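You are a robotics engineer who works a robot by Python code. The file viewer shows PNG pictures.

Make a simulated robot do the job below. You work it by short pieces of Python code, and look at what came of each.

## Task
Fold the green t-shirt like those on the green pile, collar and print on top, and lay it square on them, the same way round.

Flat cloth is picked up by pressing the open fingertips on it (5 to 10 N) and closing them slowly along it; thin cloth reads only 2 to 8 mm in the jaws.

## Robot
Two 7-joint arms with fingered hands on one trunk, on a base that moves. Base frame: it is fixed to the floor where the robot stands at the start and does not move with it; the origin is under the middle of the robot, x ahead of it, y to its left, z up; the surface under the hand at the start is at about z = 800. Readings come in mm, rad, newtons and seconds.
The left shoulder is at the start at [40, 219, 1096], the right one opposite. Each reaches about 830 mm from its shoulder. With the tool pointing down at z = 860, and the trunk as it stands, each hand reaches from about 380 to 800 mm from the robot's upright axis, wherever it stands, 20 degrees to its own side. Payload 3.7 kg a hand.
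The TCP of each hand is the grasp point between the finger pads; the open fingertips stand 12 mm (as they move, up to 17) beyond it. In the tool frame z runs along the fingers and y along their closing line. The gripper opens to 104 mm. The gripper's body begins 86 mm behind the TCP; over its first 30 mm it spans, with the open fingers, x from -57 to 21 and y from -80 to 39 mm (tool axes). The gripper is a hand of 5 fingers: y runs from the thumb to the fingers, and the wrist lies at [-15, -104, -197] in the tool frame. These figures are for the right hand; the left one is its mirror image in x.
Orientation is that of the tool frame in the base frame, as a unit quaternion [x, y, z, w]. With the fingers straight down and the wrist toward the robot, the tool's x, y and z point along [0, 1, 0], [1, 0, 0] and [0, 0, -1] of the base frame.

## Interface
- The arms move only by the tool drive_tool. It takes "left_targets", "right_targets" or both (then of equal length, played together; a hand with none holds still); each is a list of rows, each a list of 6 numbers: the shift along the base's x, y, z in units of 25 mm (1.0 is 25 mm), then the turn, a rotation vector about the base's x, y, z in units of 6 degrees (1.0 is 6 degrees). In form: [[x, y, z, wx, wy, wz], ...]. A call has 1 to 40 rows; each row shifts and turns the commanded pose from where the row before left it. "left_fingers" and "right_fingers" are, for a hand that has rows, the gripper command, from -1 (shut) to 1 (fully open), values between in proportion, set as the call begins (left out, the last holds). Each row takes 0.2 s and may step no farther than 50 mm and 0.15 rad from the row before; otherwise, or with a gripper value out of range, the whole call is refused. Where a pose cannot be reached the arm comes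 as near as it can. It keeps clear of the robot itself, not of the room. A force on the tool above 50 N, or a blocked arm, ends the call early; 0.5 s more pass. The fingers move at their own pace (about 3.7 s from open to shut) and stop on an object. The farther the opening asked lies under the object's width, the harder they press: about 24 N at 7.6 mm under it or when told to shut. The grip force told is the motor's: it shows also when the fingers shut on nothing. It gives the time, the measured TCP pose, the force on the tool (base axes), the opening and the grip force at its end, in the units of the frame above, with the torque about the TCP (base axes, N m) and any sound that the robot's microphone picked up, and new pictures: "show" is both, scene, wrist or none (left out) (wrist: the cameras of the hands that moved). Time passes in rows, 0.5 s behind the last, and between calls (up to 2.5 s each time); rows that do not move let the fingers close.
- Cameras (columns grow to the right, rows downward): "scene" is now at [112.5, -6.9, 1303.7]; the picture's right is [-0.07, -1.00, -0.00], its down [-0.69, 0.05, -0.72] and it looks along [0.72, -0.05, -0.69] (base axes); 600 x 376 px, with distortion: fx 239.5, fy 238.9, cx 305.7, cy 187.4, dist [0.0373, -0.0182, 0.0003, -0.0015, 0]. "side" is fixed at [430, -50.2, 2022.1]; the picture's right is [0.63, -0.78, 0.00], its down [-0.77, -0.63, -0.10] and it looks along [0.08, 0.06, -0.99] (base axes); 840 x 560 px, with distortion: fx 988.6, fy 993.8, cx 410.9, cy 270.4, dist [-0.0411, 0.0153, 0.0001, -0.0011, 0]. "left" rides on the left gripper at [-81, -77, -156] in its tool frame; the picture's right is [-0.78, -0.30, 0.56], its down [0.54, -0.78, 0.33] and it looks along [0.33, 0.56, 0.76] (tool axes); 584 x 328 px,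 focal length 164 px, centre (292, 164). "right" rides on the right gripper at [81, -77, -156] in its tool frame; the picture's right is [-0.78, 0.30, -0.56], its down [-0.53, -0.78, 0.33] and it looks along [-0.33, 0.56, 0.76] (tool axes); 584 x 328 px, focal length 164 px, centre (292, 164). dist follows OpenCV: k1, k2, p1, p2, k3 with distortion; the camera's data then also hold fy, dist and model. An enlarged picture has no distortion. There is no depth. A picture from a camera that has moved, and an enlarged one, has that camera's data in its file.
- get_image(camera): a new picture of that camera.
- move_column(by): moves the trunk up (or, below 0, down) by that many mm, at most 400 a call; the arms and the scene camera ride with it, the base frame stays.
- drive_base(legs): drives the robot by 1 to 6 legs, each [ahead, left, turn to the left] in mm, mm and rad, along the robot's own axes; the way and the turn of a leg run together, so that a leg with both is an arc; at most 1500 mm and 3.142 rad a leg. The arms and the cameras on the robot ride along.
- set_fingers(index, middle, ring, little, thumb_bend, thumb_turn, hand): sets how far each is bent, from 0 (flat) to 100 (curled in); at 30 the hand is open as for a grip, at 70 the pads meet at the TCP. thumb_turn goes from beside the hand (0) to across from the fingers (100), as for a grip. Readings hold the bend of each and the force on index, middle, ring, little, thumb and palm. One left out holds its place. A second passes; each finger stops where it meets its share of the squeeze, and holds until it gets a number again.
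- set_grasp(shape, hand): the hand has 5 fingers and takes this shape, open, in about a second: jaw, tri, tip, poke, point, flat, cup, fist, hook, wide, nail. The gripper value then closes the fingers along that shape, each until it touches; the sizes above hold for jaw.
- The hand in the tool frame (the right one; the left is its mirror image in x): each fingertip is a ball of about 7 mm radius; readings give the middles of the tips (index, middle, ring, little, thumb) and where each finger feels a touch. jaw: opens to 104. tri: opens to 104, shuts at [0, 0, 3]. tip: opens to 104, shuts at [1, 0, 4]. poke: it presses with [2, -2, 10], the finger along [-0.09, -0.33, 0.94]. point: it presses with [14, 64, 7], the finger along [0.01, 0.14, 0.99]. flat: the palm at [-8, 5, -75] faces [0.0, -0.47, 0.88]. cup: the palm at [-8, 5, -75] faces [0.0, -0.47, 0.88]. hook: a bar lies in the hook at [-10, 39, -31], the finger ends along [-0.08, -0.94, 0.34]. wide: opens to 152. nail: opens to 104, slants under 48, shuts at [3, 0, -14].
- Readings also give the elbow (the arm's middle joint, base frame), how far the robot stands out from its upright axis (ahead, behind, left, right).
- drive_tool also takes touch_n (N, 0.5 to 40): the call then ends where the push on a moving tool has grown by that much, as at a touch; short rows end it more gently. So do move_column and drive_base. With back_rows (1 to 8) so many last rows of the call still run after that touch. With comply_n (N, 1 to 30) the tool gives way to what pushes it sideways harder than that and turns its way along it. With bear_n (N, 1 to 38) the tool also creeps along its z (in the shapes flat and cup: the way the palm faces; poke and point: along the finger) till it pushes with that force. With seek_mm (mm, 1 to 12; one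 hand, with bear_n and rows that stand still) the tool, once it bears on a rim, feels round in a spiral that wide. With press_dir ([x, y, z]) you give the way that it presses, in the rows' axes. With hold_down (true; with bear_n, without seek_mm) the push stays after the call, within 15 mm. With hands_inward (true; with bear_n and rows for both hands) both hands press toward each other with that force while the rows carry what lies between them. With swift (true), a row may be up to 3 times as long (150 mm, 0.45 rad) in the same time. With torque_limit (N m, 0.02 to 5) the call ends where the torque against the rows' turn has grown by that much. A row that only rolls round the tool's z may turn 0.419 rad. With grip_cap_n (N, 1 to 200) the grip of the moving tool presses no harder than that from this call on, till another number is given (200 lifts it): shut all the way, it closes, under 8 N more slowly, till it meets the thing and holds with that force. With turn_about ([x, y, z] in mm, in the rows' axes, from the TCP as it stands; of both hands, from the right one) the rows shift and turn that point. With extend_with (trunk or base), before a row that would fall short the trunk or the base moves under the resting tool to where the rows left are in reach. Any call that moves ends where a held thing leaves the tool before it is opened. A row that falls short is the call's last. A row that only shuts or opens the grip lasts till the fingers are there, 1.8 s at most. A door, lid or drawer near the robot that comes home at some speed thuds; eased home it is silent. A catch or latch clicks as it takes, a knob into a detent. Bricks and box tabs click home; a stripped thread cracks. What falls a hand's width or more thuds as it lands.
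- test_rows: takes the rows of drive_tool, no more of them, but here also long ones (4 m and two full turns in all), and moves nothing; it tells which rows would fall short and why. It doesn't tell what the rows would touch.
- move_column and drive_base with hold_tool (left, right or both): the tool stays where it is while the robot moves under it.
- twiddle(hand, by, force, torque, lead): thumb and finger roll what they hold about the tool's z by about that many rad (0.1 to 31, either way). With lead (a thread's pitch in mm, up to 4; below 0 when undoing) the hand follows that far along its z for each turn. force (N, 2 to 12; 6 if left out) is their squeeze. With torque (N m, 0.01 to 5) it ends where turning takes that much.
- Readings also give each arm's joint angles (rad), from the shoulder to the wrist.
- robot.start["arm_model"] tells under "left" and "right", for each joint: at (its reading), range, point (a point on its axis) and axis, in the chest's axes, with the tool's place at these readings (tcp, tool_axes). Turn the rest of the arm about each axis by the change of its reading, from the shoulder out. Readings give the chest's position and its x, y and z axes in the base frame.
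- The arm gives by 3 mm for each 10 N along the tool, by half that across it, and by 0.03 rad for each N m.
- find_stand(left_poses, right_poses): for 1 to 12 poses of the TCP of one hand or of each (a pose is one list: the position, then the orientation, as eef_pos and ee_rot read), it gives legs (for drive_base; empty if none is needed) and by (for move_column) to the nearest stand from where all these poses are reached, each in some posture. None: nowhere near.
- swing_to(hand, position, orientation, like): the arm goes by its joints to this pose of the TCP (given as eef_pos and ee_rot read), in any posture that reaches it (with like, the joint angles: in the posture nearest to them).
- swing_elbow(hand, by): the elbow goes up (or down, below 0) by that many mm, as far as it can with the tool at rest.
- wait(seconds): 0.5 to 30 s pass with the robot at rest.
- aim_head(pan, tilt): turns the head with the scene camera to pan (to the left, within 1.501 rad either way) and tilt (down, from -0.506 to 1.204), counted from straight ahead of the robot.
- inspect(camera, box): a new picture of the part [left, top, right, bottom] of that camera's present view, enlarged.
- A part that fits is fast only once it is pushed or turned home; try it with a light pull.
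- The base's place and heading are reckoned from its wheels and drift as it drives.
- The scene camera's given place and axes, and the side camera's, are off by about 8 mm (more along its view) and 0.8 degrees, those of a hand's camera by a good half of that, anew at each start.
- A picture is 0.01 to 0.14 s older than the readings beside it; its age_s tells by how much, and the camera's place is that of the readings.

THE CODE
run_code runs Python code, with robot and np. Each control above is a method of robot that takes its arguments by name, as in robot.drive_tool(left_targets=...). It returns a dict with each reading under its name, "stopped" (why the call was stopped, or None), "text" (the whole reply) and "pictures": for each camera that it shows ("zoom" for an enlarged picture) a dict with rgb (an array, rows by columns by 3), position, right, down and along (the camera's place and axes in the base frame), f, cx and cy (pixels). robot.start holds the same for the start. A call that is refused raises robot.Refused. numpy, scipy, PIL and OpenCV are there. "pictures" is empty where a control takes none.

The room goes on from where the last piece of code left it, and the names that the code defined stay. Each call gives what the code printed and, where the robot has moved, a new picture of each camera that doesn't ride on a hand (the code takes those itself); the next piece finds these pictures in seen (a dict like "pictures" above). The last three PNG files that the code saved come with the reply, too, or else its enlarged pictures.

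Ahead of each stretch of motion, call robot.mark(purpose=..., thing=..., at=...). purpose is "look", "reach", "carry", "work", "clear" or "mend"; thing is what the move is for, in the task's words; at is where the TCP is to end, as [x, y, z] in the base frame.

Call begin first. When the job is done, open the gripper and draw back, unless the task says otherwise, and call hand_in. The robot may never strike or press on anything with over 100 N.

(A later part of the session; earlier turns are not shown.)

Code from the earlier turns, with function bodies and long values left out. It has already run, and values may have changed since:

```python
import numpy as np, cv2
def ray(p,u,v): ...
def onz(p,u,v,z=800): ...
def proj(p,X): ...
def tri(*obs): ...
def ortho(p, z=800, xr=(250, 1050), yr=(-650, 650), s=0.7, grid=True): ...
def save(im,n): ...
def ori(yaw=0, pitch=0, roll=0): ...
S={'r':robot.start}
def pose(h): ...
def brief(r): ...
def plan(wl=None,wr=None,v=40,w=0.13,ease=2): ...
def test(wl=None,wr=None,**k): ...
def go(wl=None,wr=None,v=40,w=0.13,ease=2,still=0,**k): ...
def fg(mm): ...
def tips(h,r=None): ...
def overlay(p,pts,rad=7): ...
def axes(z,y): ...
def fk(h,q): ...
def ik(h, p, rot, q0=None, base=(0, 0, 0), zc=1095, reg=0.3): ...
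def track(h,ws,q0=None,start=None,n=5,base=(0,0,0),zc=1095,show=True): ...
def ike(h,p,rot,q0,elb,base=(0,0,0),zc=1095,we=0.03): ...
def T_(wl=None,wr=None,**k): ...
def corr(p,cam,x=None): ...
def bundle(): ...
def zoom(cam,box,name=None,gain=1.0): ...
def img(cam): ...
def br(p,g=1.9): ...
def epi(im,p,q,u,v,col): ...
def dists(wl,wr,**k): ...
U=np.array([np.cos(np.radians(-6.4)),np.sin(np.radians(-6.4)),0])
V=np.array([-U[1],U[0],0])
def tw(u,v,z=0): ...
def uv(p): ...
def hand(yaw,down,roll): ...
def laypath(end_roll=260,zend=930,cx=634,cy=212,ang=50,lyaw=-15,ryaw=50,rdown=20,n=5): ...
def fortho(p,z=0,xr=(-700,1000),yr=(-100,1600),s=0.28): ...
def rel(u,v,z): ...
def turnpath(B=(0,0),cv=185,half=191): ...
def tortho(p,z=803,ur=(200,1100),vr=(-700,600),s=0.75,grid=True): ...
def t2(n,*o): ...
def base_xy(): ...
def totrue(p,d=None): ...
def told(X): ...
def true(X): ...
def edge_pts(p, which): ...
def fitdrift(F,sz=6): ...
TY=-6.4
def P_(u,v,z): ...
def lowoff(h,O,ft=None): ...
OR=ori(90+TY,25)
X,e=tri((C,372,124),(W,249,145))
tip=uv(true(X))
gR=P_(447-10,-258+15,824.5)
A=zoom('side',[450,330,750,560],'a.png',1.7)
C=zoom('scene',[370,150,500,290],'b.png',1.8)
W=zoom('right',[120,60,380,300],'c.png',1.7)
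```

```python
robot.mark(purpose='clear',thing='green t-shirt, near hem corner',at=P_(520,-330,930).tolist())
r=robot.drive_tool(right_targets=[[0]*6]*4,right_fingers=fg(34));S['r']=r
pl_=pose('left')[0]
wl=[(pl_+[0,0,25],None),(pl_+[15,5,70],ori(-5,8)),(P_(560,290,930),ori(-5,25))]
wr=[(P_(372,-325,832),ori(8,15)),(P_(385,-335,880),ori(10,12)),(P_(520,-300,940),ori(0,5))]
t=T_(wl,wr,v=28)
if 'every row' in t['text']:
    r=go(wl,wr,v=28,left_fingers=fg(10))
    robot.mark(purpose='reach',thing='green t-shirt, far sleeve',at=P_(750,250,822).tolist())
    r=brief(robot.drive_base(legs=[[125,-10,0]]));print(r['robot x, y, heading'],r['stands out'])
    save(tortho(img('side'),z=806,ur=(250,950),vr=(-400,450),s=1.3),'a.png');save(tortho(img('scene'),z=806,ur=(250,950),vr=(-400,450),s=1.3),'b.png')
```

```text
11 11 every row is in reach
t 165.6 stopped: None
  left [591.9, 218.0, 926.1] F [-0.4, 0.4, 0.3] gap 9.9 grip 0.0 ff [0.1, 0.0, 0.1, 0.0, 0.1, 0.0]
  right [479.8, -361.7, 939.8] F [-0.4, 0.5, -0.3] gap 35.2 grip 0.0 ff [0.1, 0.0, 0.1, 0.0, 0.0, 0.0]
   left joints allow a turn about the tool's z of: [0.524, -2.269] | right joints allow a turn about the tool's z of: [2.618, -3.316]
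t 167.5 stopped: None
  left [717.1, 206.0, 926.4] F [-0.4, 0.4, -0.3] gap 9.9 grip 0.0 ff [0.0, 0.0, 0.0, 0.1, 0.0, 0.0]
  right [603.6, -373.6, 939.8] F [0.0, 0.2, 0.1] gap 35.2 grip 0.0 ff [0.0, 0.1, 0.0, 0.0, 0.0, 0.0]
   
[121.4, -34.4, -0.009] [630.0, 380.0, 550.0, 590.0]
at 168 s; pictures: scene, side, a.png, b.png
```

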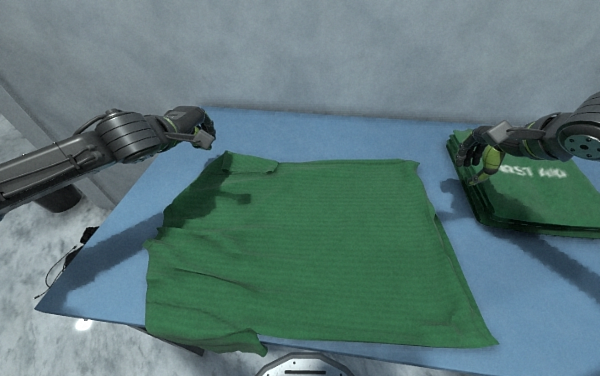

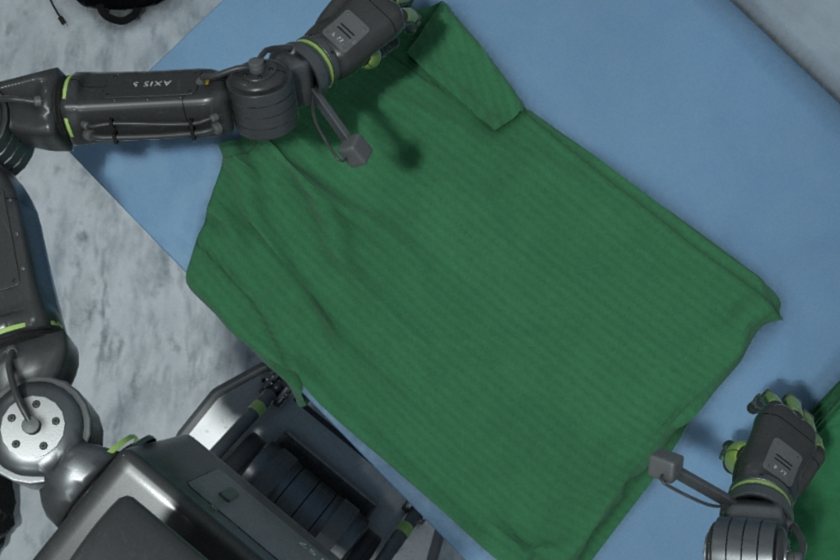

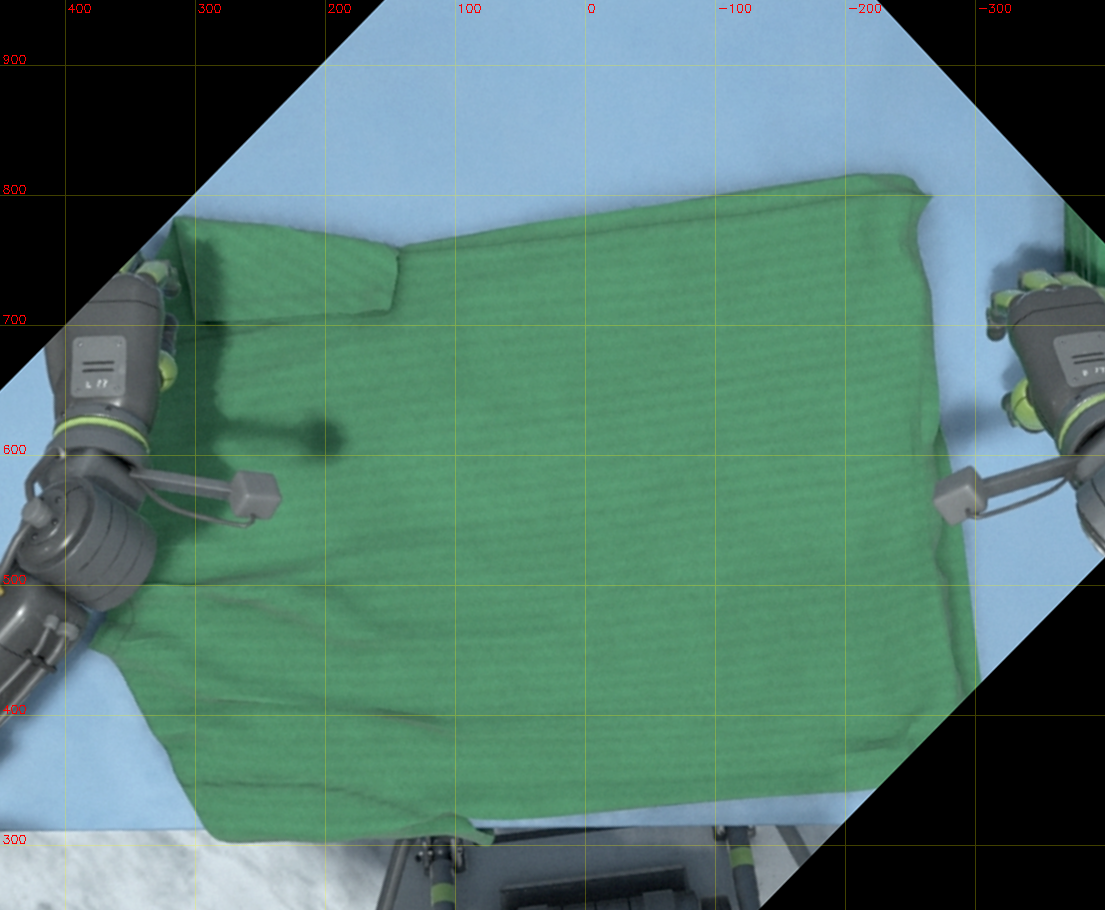

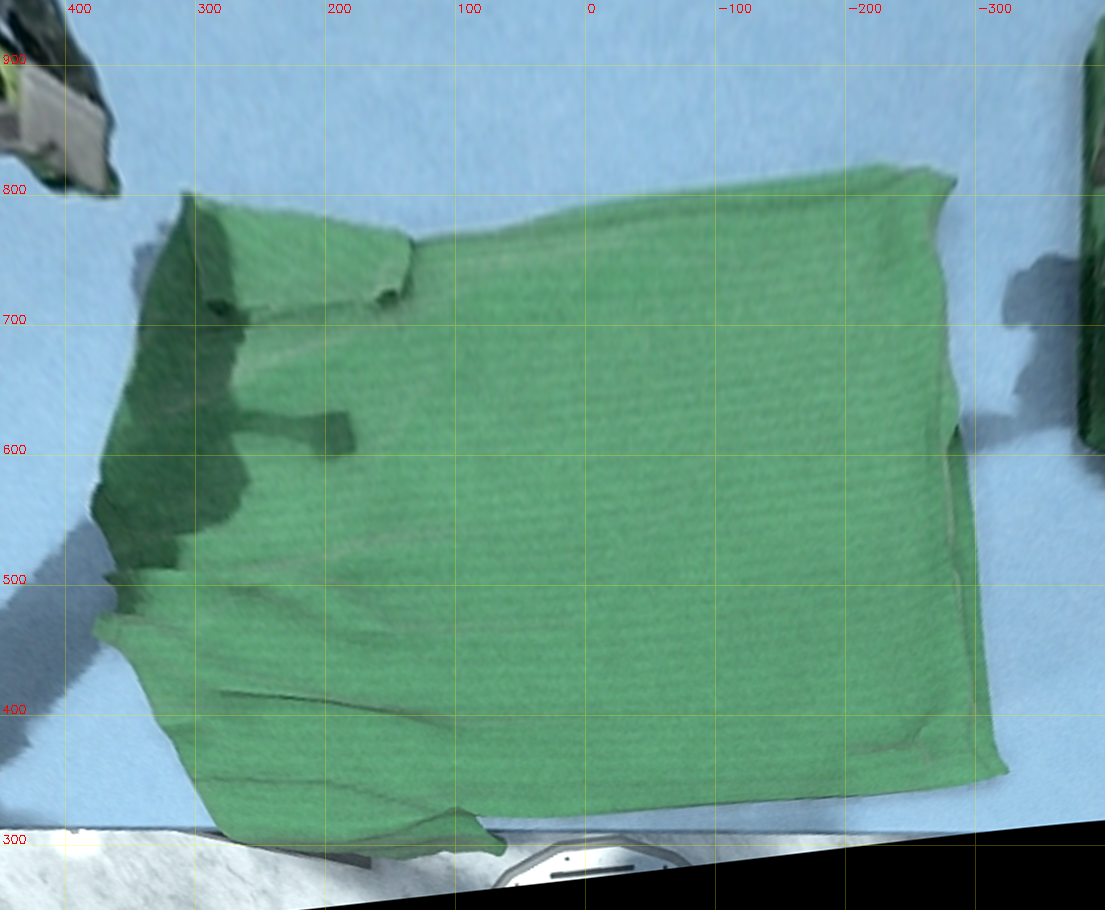

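```python
E=zoom('side',[400,0,560,140],'a.png',1.7);F=zoom('scene',[205,140,295,190]);B=zoom('side',[680,250,820,380],'b.png',1.7);D=zoom('scene',[375,145,445,200])
save(np.vstack([br(F,1.6),br(D,1.6)]),'c.png')
```

```text
at 168 s; pictures: a.png, b.png, c.png
```

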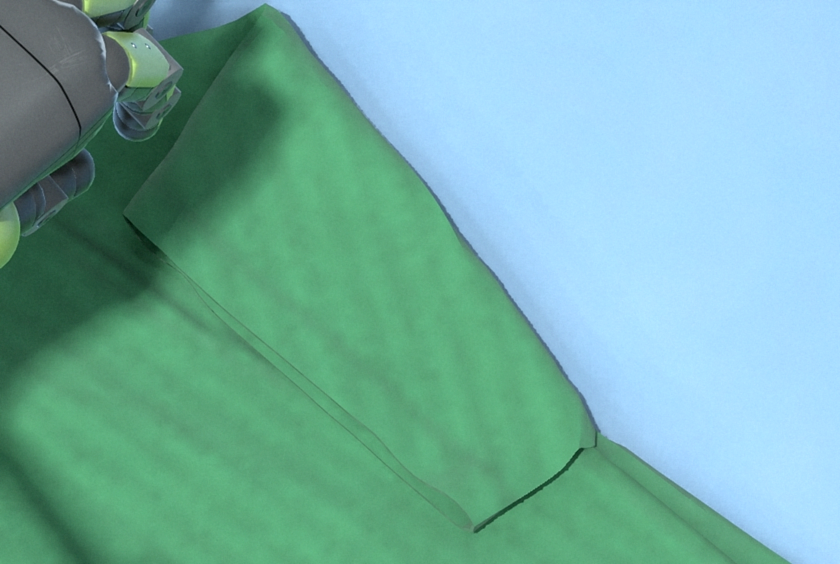

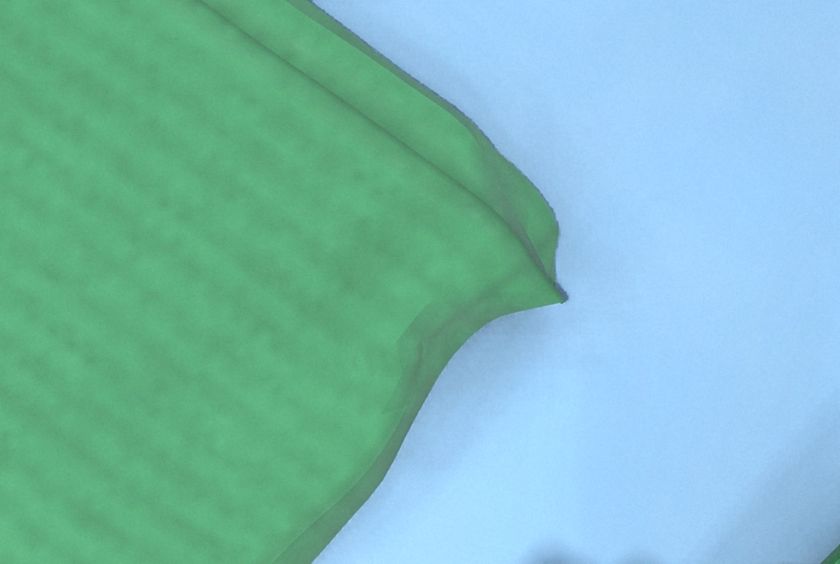

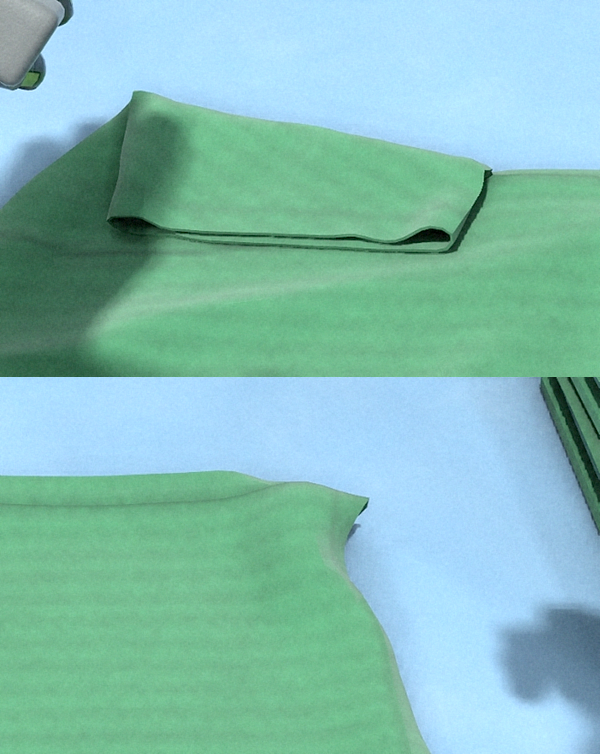

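```python
for X in fitdrift([((E,596,436),(F,487,170),814),((E,474,529),(F,450,246),810),((E,124,212),(F,108,216),817),((E,265,5),(F,137,92),818),((B,564,301),(D,367,121),820)]): print(X)
OR=ori(TY+8,0);OL=ori(TY,28)
gR=P_(800,-240,830);gL=P_(752,262,836)
wl=[(gL+[-10,0,40],OL),(gL,OL)];wr=[(gR+[-25,-10,45],OR),(gR,OR)]
t=T_(wl+[(P_(752,262,820),OL),(P_(885,255,820),ori(TY,33))],wr+[(P_(800,-240,814),OR),(P_(850,-245,822),OR)],v=25)
if 'every row' in t['text']:
    robot.mark(purpose='reach',thing='green t-shirt, far hem corner and far sleeve',at=gR.tolist())
    r=go(wl,wr,v=25,right_fingers=fg(44))
    W=zoom('right',[200,110,400,290]);save(overlay(W,list(tips('right'))),'a.png')
    WL=zoom('left',[200,100,420,300]);save(overlay(WL,list(tips('left'))),'b.png')
    save(tortho(W,z=808,ur=(720,880),vr=(-320,-160),s=4),'c.png');print(uv(pose('right')[0]),[uv(x) for x in tips('right')])
```

```text
drift [0.2 5.1 0.7] rms 0.2710399240883623
[756.9 143.8 811.6]
[709.5 149.9 809.7]
[701.5 296.5 817. ]
[779.4 311.9 819.6]
[ 794.3 -264.3  822.4]
17 17 every row is in reach
t 170.3 stopped: None
  left [778.2, 164.0, 835.1] F [-0.8, 0.0, 0.0] gap 9.9 grip 0.1 ff [0.0, 0.1, 0.1, 0.0, 0.0, 0.0]
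  right [765.2, -340.4, 830.1] F [-0.6, 0.1, -0.1] gap 43.7 grip 0.0 ff [0.0, 0.0, 0.0, 0.0, 0.0, 0.0]
   left joints allow a turn about the tool's z of: [0.873, -2.967] | right joints allow a turn about the tool's z of: [1.745, -1.047]
[ 798.4 -253.   830.1] [array([ 825.9, -243.1,  826.4]), array([ 828.9, -259.1,  826. ]), array([ 831.5, -276.5,  830.7]), array([ 834.9, -291.4,  842.1]), array([ 769.1, -256.9,  827.8])]
at 170 s; pictures: scene, side, a.png, b.png, c.png
```

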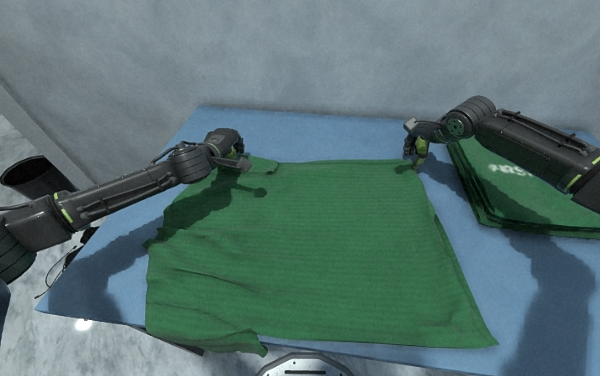

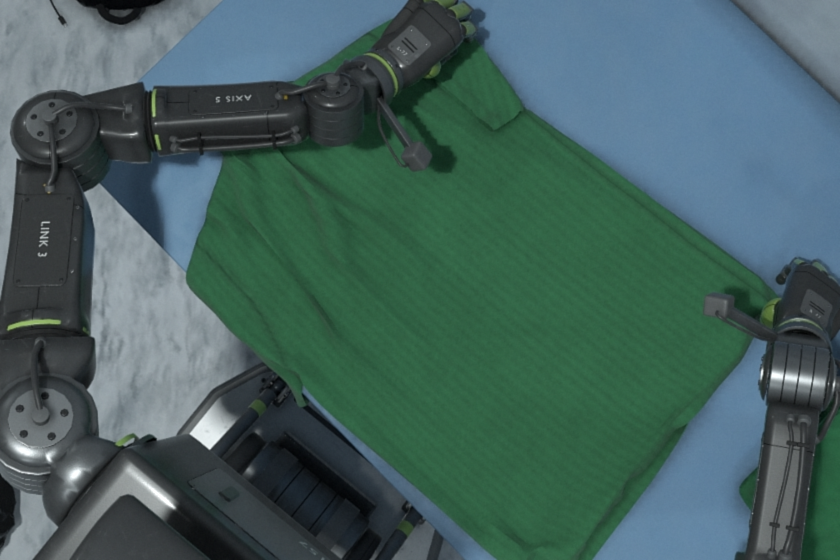

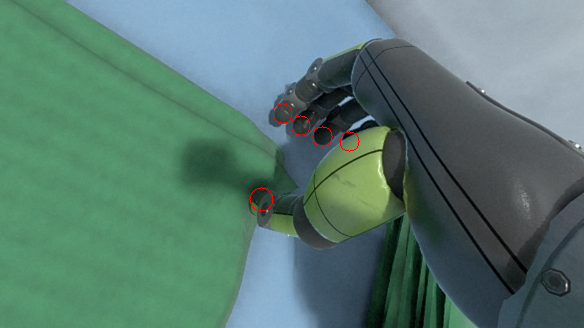

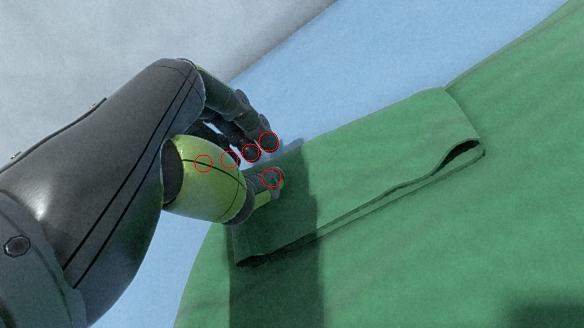

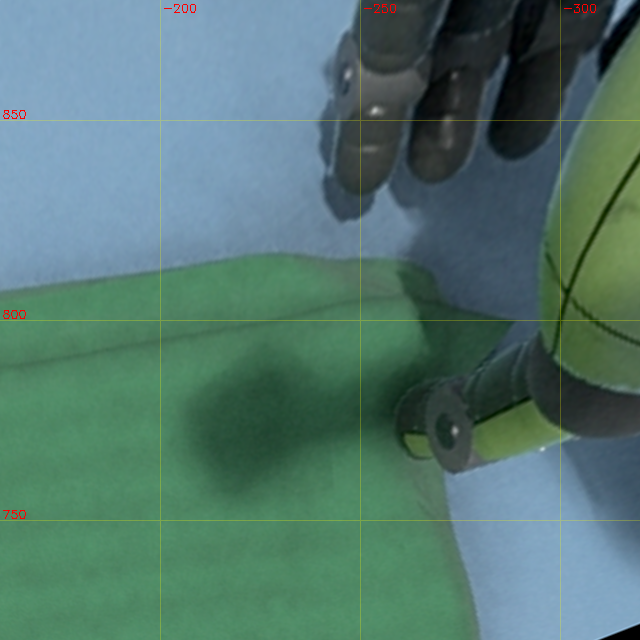

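```python
zl_=811-lowoff('left',OL);print(zl_)
r=go([(P_(752,262,zl_+1),OL)],[(P_(799,-233,817),OR)],v=7,ease=0)
r=brief(robot.drive_tool(left_targets=[[0]*6]*4,right_targets=[[0]*6]*4,bear_n=4))
r=brief(robot.drive_tool(right_targets=[[0]*6]*7,right_fingers=-1,bear_n=5));print(r['right_fingertips'])
W=zoom('right',[200,110,400,290],'a.png',1.7);WL=zoom('left',[200,100,420,300],'b.png',1.7);D=zoom('scene',[375,130,455,200],'c.png',1.7)
```

```text
827.1576988414868
t 171.1 stopped: None
  left [779.1, 163.2, 828.8] F [-0.3, -0.1, -0.2] gap 9.9 grip 0.1 ff [0.1, 0.0, 0.0, 0.0, 0.1, 0.0]
  right [764.6, -332.6, 817.2] F [-0.6, 0.2, 0.1] gap 43.7 grip 0.1 ff [0.1, 0.1, 0.0, 0.0, 0.1, 0.1]
   left joints allow a turn about the tool's z of: [0.873, -2.967] | right joints allow a turn about the tool's z of: [1.745, -1.047]
t 172.5 stopped: None
  left [782.0, 163.0, 824.2] F [-0.7, 0.5, 1.2] gap 10.1 grip 0.1 ff [0.0, 0.0, 0.1, 0.0, 0.0, 0.0]
  right [764.4, -332.9, 814.9] F [-0.6, 0.4, 3.6] gap 43.9 grip 0.1 ff [0.0, 0.0, 0.0, 0.0, 0.0, 0.0]
   left joints allow a turn about the tool's z of: [0.873, -2.793] | right joints allow a turn about the tool's z of: [1.745, -1.047]
t 176.0 stopped: None
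  left [781.9, 163.4, 824.0] F [-0.5, 0.3, 1.0] gap 11.0 grip 0.1 ff [0.0, 0.1, 0.0, 0.0, 0.0, 0.0]
  right [764.2, -332.1, 815.5] F [-1.6, 1.7, 5.3] gap 0.0 grip 24.4 ff [0.0, 0.1, 0.0, 0.0, 0.1, 0.1]
   right joints allow a turn about the tool's z of: [1.745, -1.047]
[[6.1, 4.3, 4.6], [-13.9, 0.4, 4.3], [-27.5, -0.3, 0.2], [-43.2, 1.8, -11.6], [-1.0, -7.0, 3.5]]
at 177 s; pictures: scene, side, a.png, b.png, c.png
```

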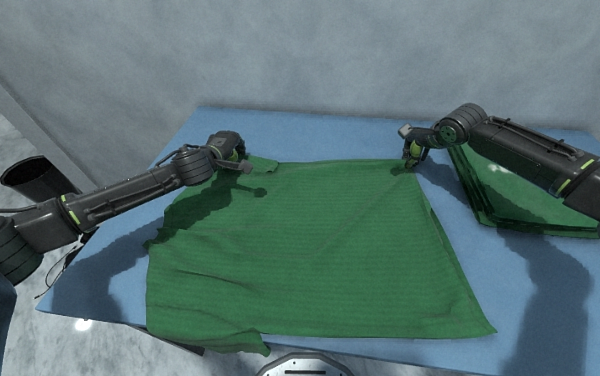

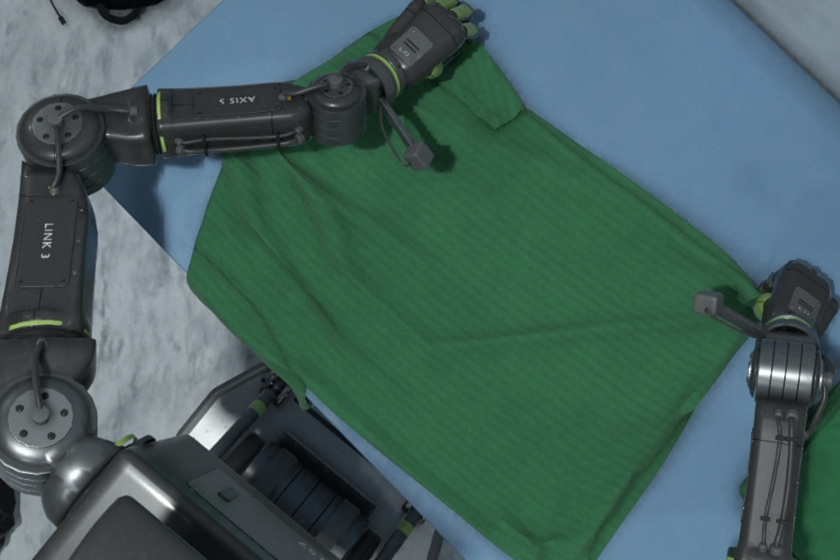

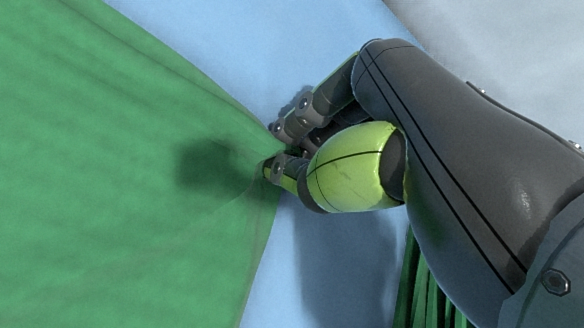

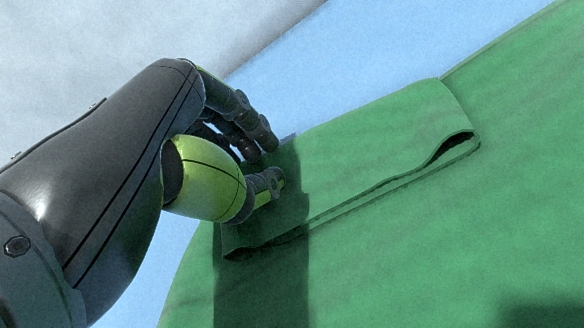

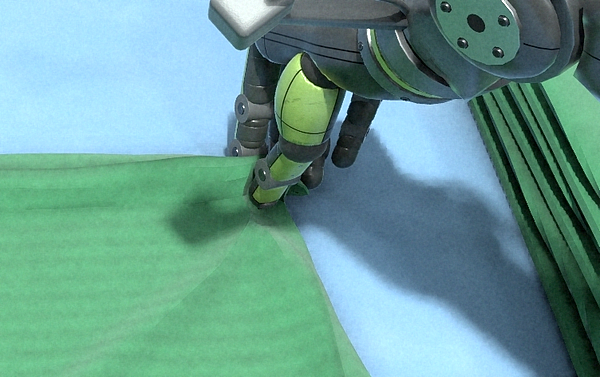

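```python
robot.mark(purpose='work',thing='green t-shirt, draw it square and smooth',at=P_(877,258,822).tolist())
rows=plan([(pose('left')[0]+U*125-V*4,None)],[(pose('right')[0]+U*42-V*6,None)],v=14,ease=1)
for k in rows: rows[k]=[[0]*6]*2+rows[k]
print(robot.test_rows(**rows)['text'][:200])
r=brief(robot.drive_tool(**rows,bear_n=4,press_dir=[0,0,-1]))
save(tortho(img('side'),z=806,ur=(250,950),vr=(-400,450),s=1.3),'a.png');save(tortho(totrue(img('scene')),z=806,ur=(250,950),vr=(-400,450),s=1.3),'b.png');WL=zoom('left',[200,100,420,300],'c.png',1.7)
```

```text
every row is in reach
left fingertips at the last pose, as now bent (base frame): [[918.0, 138.0, 825.0], [920.0, 154.0, 825.0], [921.0, 171.0, 829.0], [919.0, 187.0, 841.0], [896.0, 146.0, 814.0]]
ri
t 180.5 stopped: None
  left [906.1, 145.6, 822.5] F [-1.9, 0.3, 3.9] gap 10.8 grip 0.1 ff [0.0, 0.1, 0.0, 0.1, 0.1, 0.0]
  right [804.9, -343.5, 815.0] F [-1.4, 0.5, 2.7] gap 0.0 grip 24.4 ff [0.1, 0.1, 0.0, 0.1, 0.1, 0.1]
   left joints allow a turn about the tool's z of: [0.0, -1.047] | right joints allow a turn about the tool's z of: [1.222, -0.698]
at 183 s; pictures: scene, side, a.png, b.png, c.png
```

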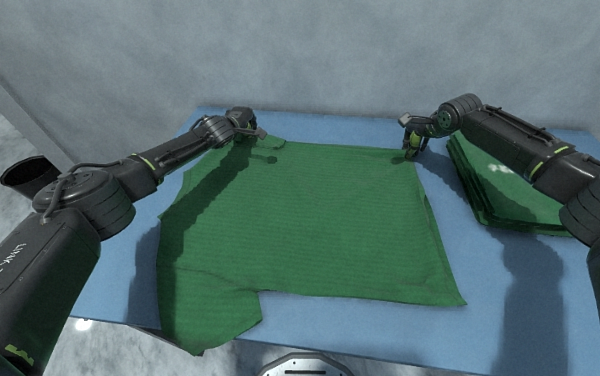

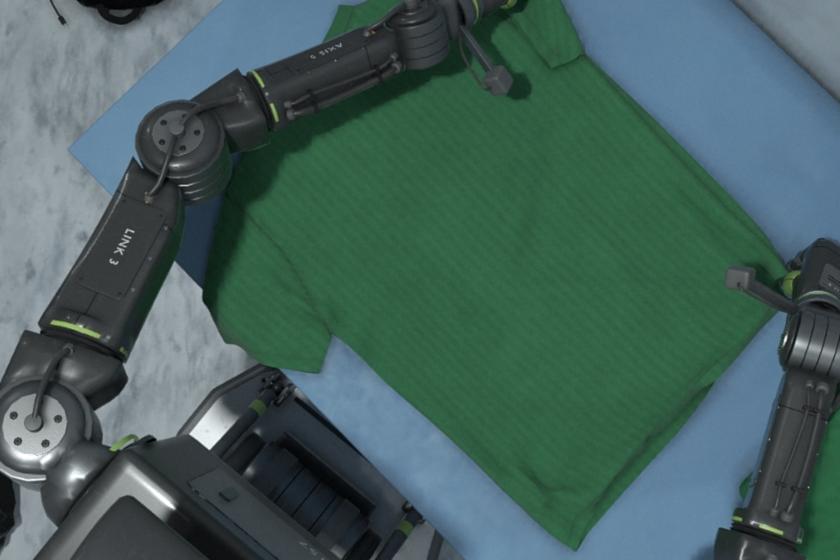

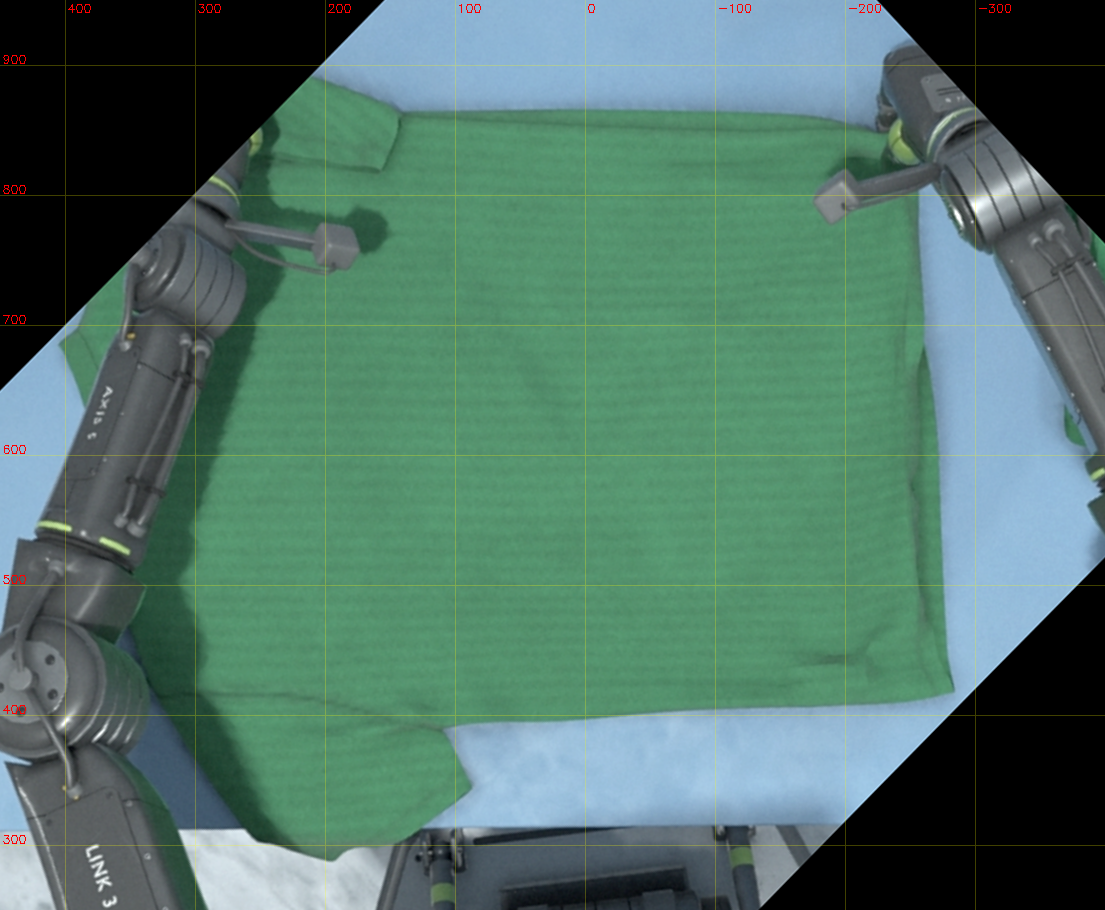

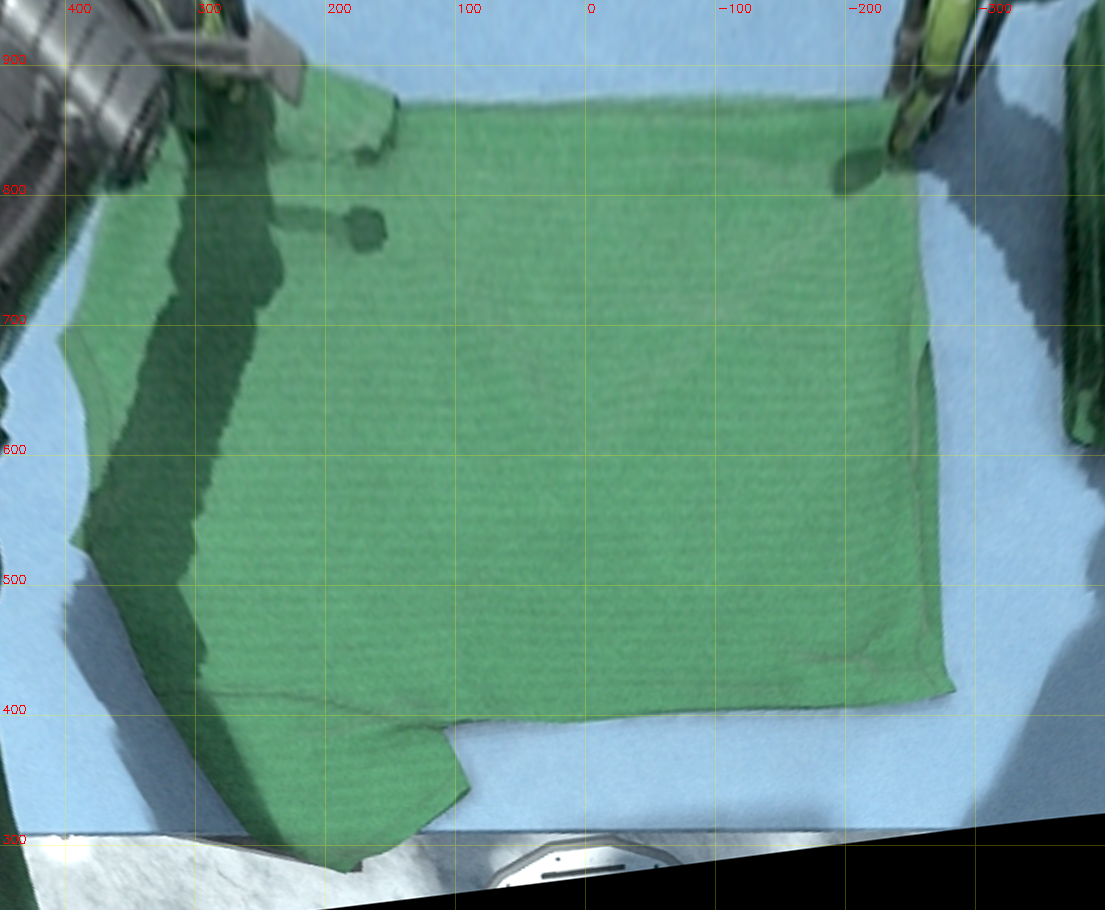

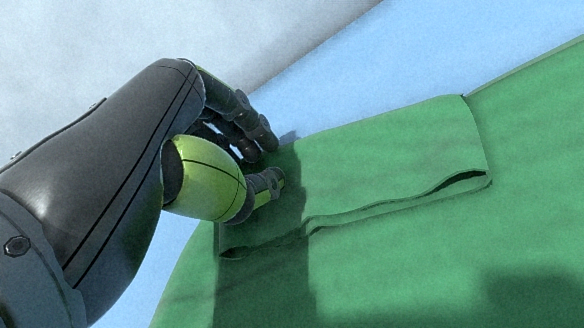

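```python
print(S['r']['clock'],uv(true(pose('left')[0])),uv(true(pose('right')[0])))
OLc=ori(TY+3,3)
wl=[(pose('left')[0]+[-8,0,22],ori(TY,24)),(P_(812,250,850),OLc)]
t=T_(wl,None,v=20)
if 'every row' in t['text']:
    robot.mark(purpose='reach',thing='green t-shirt, far cuff',at=P_(848,250,817).tolist())
    r=go(wl,None,v=20,ease=1,left_fingers=fg(36))
    r=brief(robot.drive_base(legs=[[32,0,0]],hold_tool='right'));print(r['robot x, y, heading'],uv(true(pose('left')[0])),uv(true(pose('right')[0])))
    WL=zoom('left',[200,90,440,310],'a.png',1.7)
    save(tortho(totrue(WL),z=810,ur=(760,940),vr=(110,340),s=4),'b.png');save(tortho(totrue(img('scene')),z=806,ur=(250,950),vr=(-400,450),s=1.3),'c.png')
```

```text
180.5 [880.7 259.7 822.5] [ 840.5 -238.2  815. ]
7 7 every row is in reach
t 187.3 stopped: None
  left [836.5, 143.9, 848.3] F [0.0, 0.4, 0.0] gap 35.2 grip 0.0 ff [0.0, 0.0, 0.0, 0.0, 0.0, 0.1]
  right [805.3, -343.4, 814.9] F [-1.2, 0.6, 3.4] gap 0.0 grip 24.1 ff [0.0, 0.0, 0.0, 0.0, 0.0, 0.0]
   left joints allow a turn about the tool's z of: [0.698, -1.047]
t 188.9 stopped: None
  left [868.9, 144.1, 848.9] F [-0.1, 0.0, -0.2] gap 35.2 grip 0.1 ff [0.0, 0.0, 0.0, 0.1, 0.0, 0.0]
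  right [805.7, -343.9, 815.1] F [1.0, 0.7, 4.6] gap 0.0 grip 23.6 ff [0.0, 0.0, 0.1, 0.1, 0.1, 0.1]
   
[154.9, -33.4, -0.008] [844.  253.2 848.9] [ 841.4 -238.9  815.1]
at 190 s; pictures: scene, side, a.png, b.png, c.png
```

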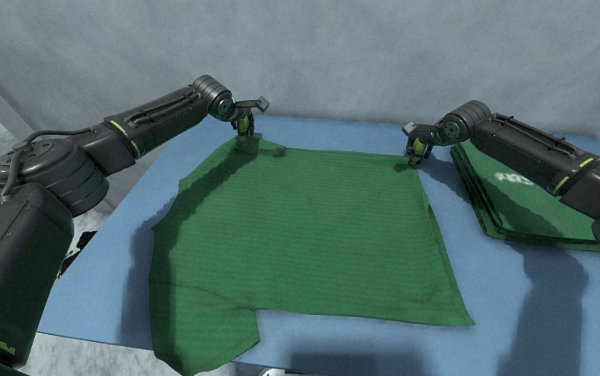

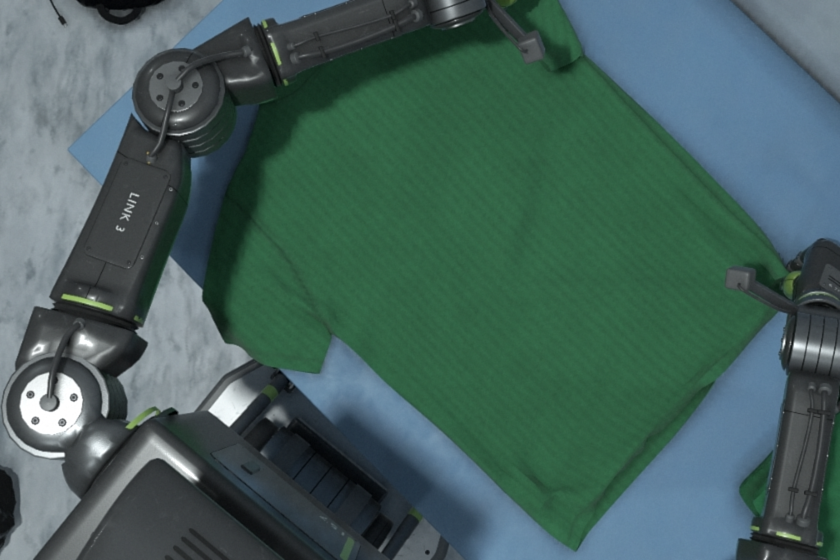

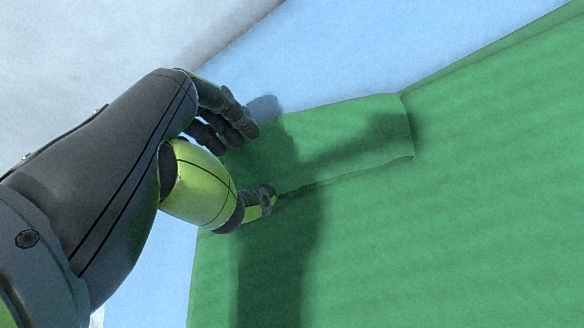

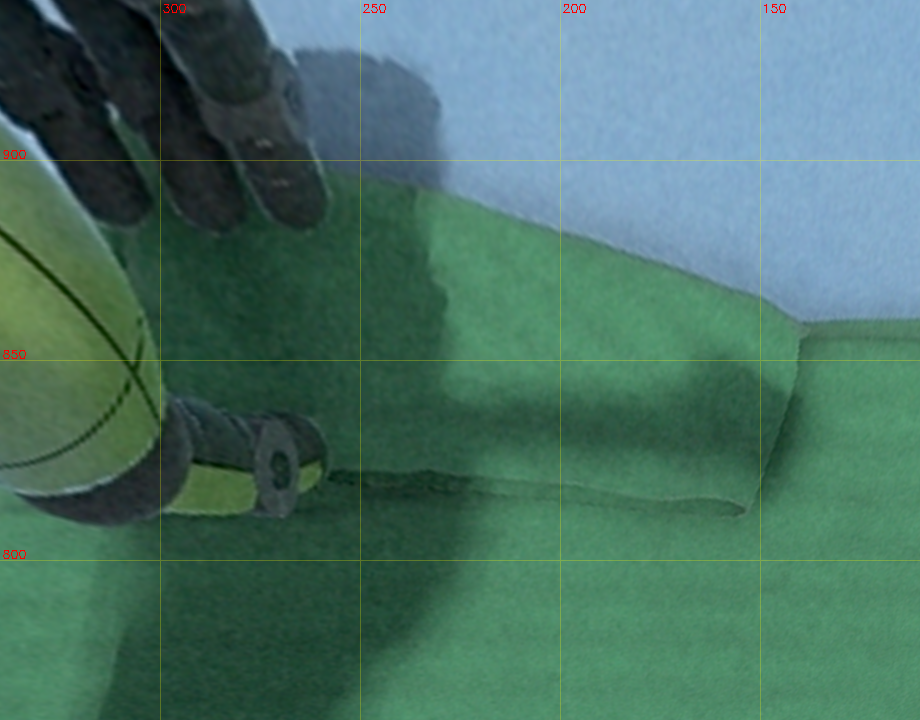

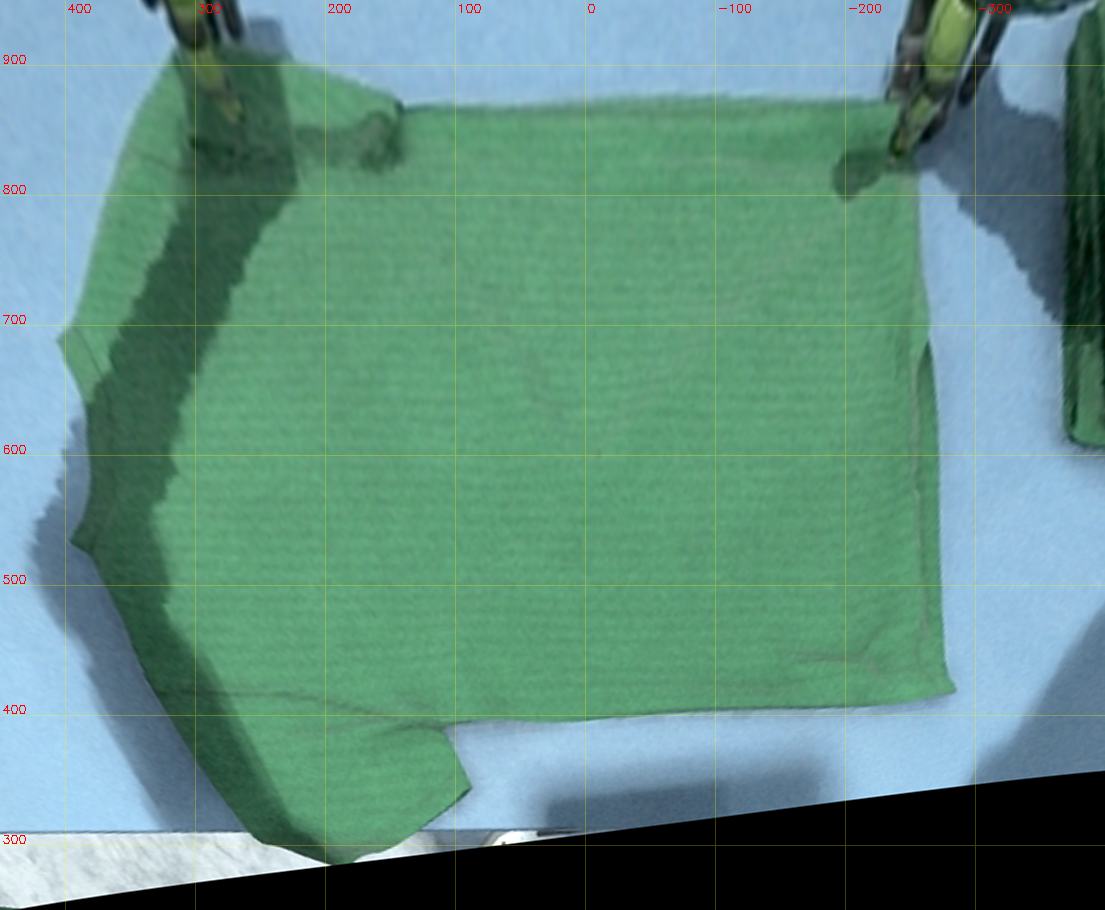

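```python
r=go([(P_(831,252,827),OLc)],None,v=14,ease=0)
r=brief(robot.drive_tool(left_targets=[[0,0,-0.1,0,0,0]]*7,touch_n=2))
print([uv(true(x)) for x in tips('left')])
WL=zoom('left',[240,130,380,260],'a.png',1.9)
```

```text
t 193.6 stopped: None
  left [855.4, 144.2, 826.3] F [-0.3, 0.4, -0.2] gap 35.2 grip 0.1 ff [0.0, 0.1, 0.1, 0.1, 0.1, 0.0]
  right [805.6, -344.4, 815.4] F [-0.1, 0.8, 2.0] gap 0.0 grip 24.4 ff [0.1, 0.0, 0.1, 0.0, 0.0, 0.0]
   left joints allow a turn about the tool's z of: [0.873, -1.047]
t 195.6 stopped: stopped in row 6 (left hand): the force on the tool changed by as much as was asked; the commanded pose now lies on the row's line, as far along as the tool got
  left [856.4, 143.8, 816.7] F [-0.1, 0.9, 0.8] gap 35.4 grip 0.1 ff [0.0, 0.0, 0.0, 0.1, 0.1, 0.0]
  right [805.4, -344.4, 815.4] F [-0.4, 0.8, 2.1] gap 0.0 grip 24.3 ff [0.1, 0.1, 0.0, 0.0, 0.0, 0.0]
   left joints allow a turn about the tool's z of: [0.873, -1.047] | stopped in row 6 (left hand): the force on the tool changed by as much as was asked; the commanded pose now lies on the row's line, as far along as the tool got
[array([857.1, 247.1, 813.7]), array([857.2, 263. , 814.2]), array([855.4, 281.1, 818. ]), array([855.8, 295.5, 830.7]), array([806.3, 249.9, 813. ])]
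at 196 s; pictures: scene, side, a.png
```

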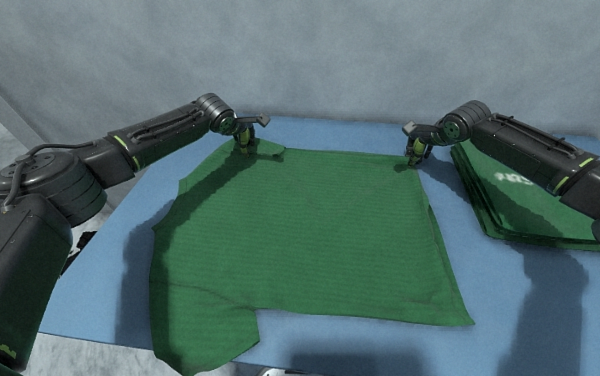

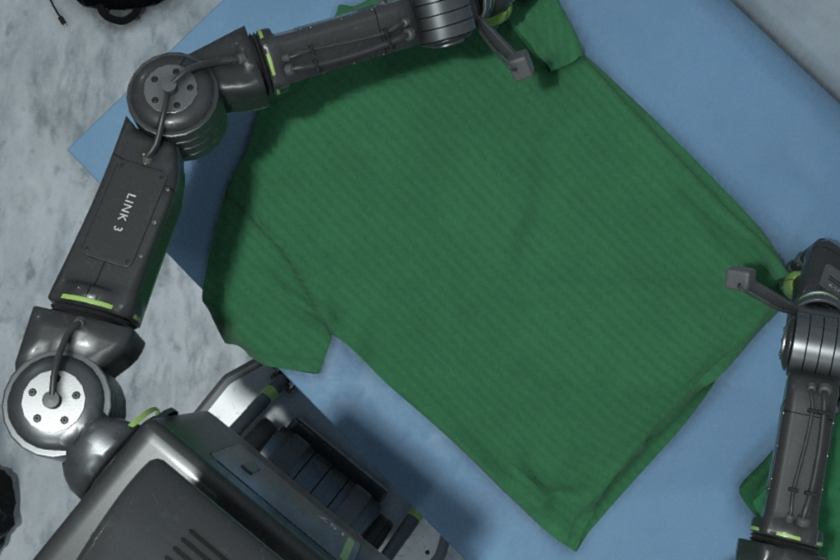

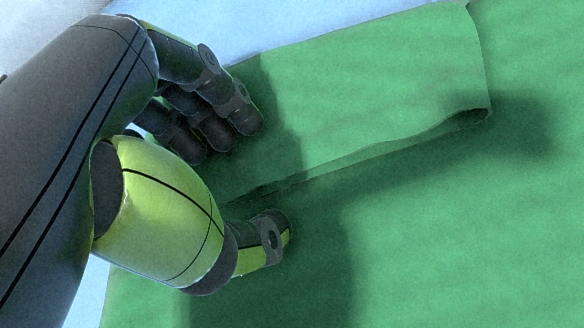

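```python
p0=pose('left')[0]
r=go([(p0+U*18+[0,0,0.8],ori(TY+3,1))],None,v=3.0,ease=0,still=2,left_fingers=-1);print(r['left_fingertips'])
WL=zoom('left',[240,130,380,260],'a.png',1.9)
robot.mark(purpose='work',thing='green t-shirt, fold the far side in',at=P_(550,215,825).tolist())
r=go([(pose('left')[0]+[0,0,45],ori(TY+3,5))],None,v=15,ease=0);print(r['left_fingertips'])
WL=zoom('left',[200,100,420,310],'b.png',1.9);F=zoom('scene',[200,105,310,185],'c.png',1.8)
```

```text
t 201.1 stopped: None
  left [873.9, 141.8, 816.9] F [-0.4, 0.3, 0.8] gap 2.5 grip 24.0 ff [0.0, 0.0, 0.0, 0.0, 0.1, 0.0]
  right [805.4, -344.4, 815.7] F [-0.4, 0.6, 2.0] gap 0.0 grip 24.1 ff [0.1, 0.1, 0.0, 0.0, 0.1, 0.1]
   left joints allow a turn about the tool's z of: [0.524, -0.873]
[[-0.9, 10.8, 4.6], [12.1, 7.3, 3.6], [28.2, 3.0, -0.1], [43.0, 5.0, -11.8], [1.8, -2.1, -0.8]]
t 202.6 stopped: None
  left [874.4, 142.0, 861.9] F [-0.1, 0.3, -0.3] gap 0.0 grip 23.9 ff [0.0, 0.1, 0.1, 0.1, 0.0, 0.0]
  right [805.5, -344.4, 815.6] F [-0.6, 0.9, 2.4] gap 0.0 grip 23.6 ff [0.0, 0.0, 0.0, 0.1, 0.0, 0.1]
   left joints allow a turn about the tool's z of: [0.698, -1.047]
[[-9.4, 9.6, 5.0], [10.9, 5.9, 3.7], [28.2, 1.5, -0.5], [42.0, 3.0, -12.0], [-1.6, -1.0, 0.7]]
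at 203 s; pictures: scene, side, a.png, b.png, c.png
```

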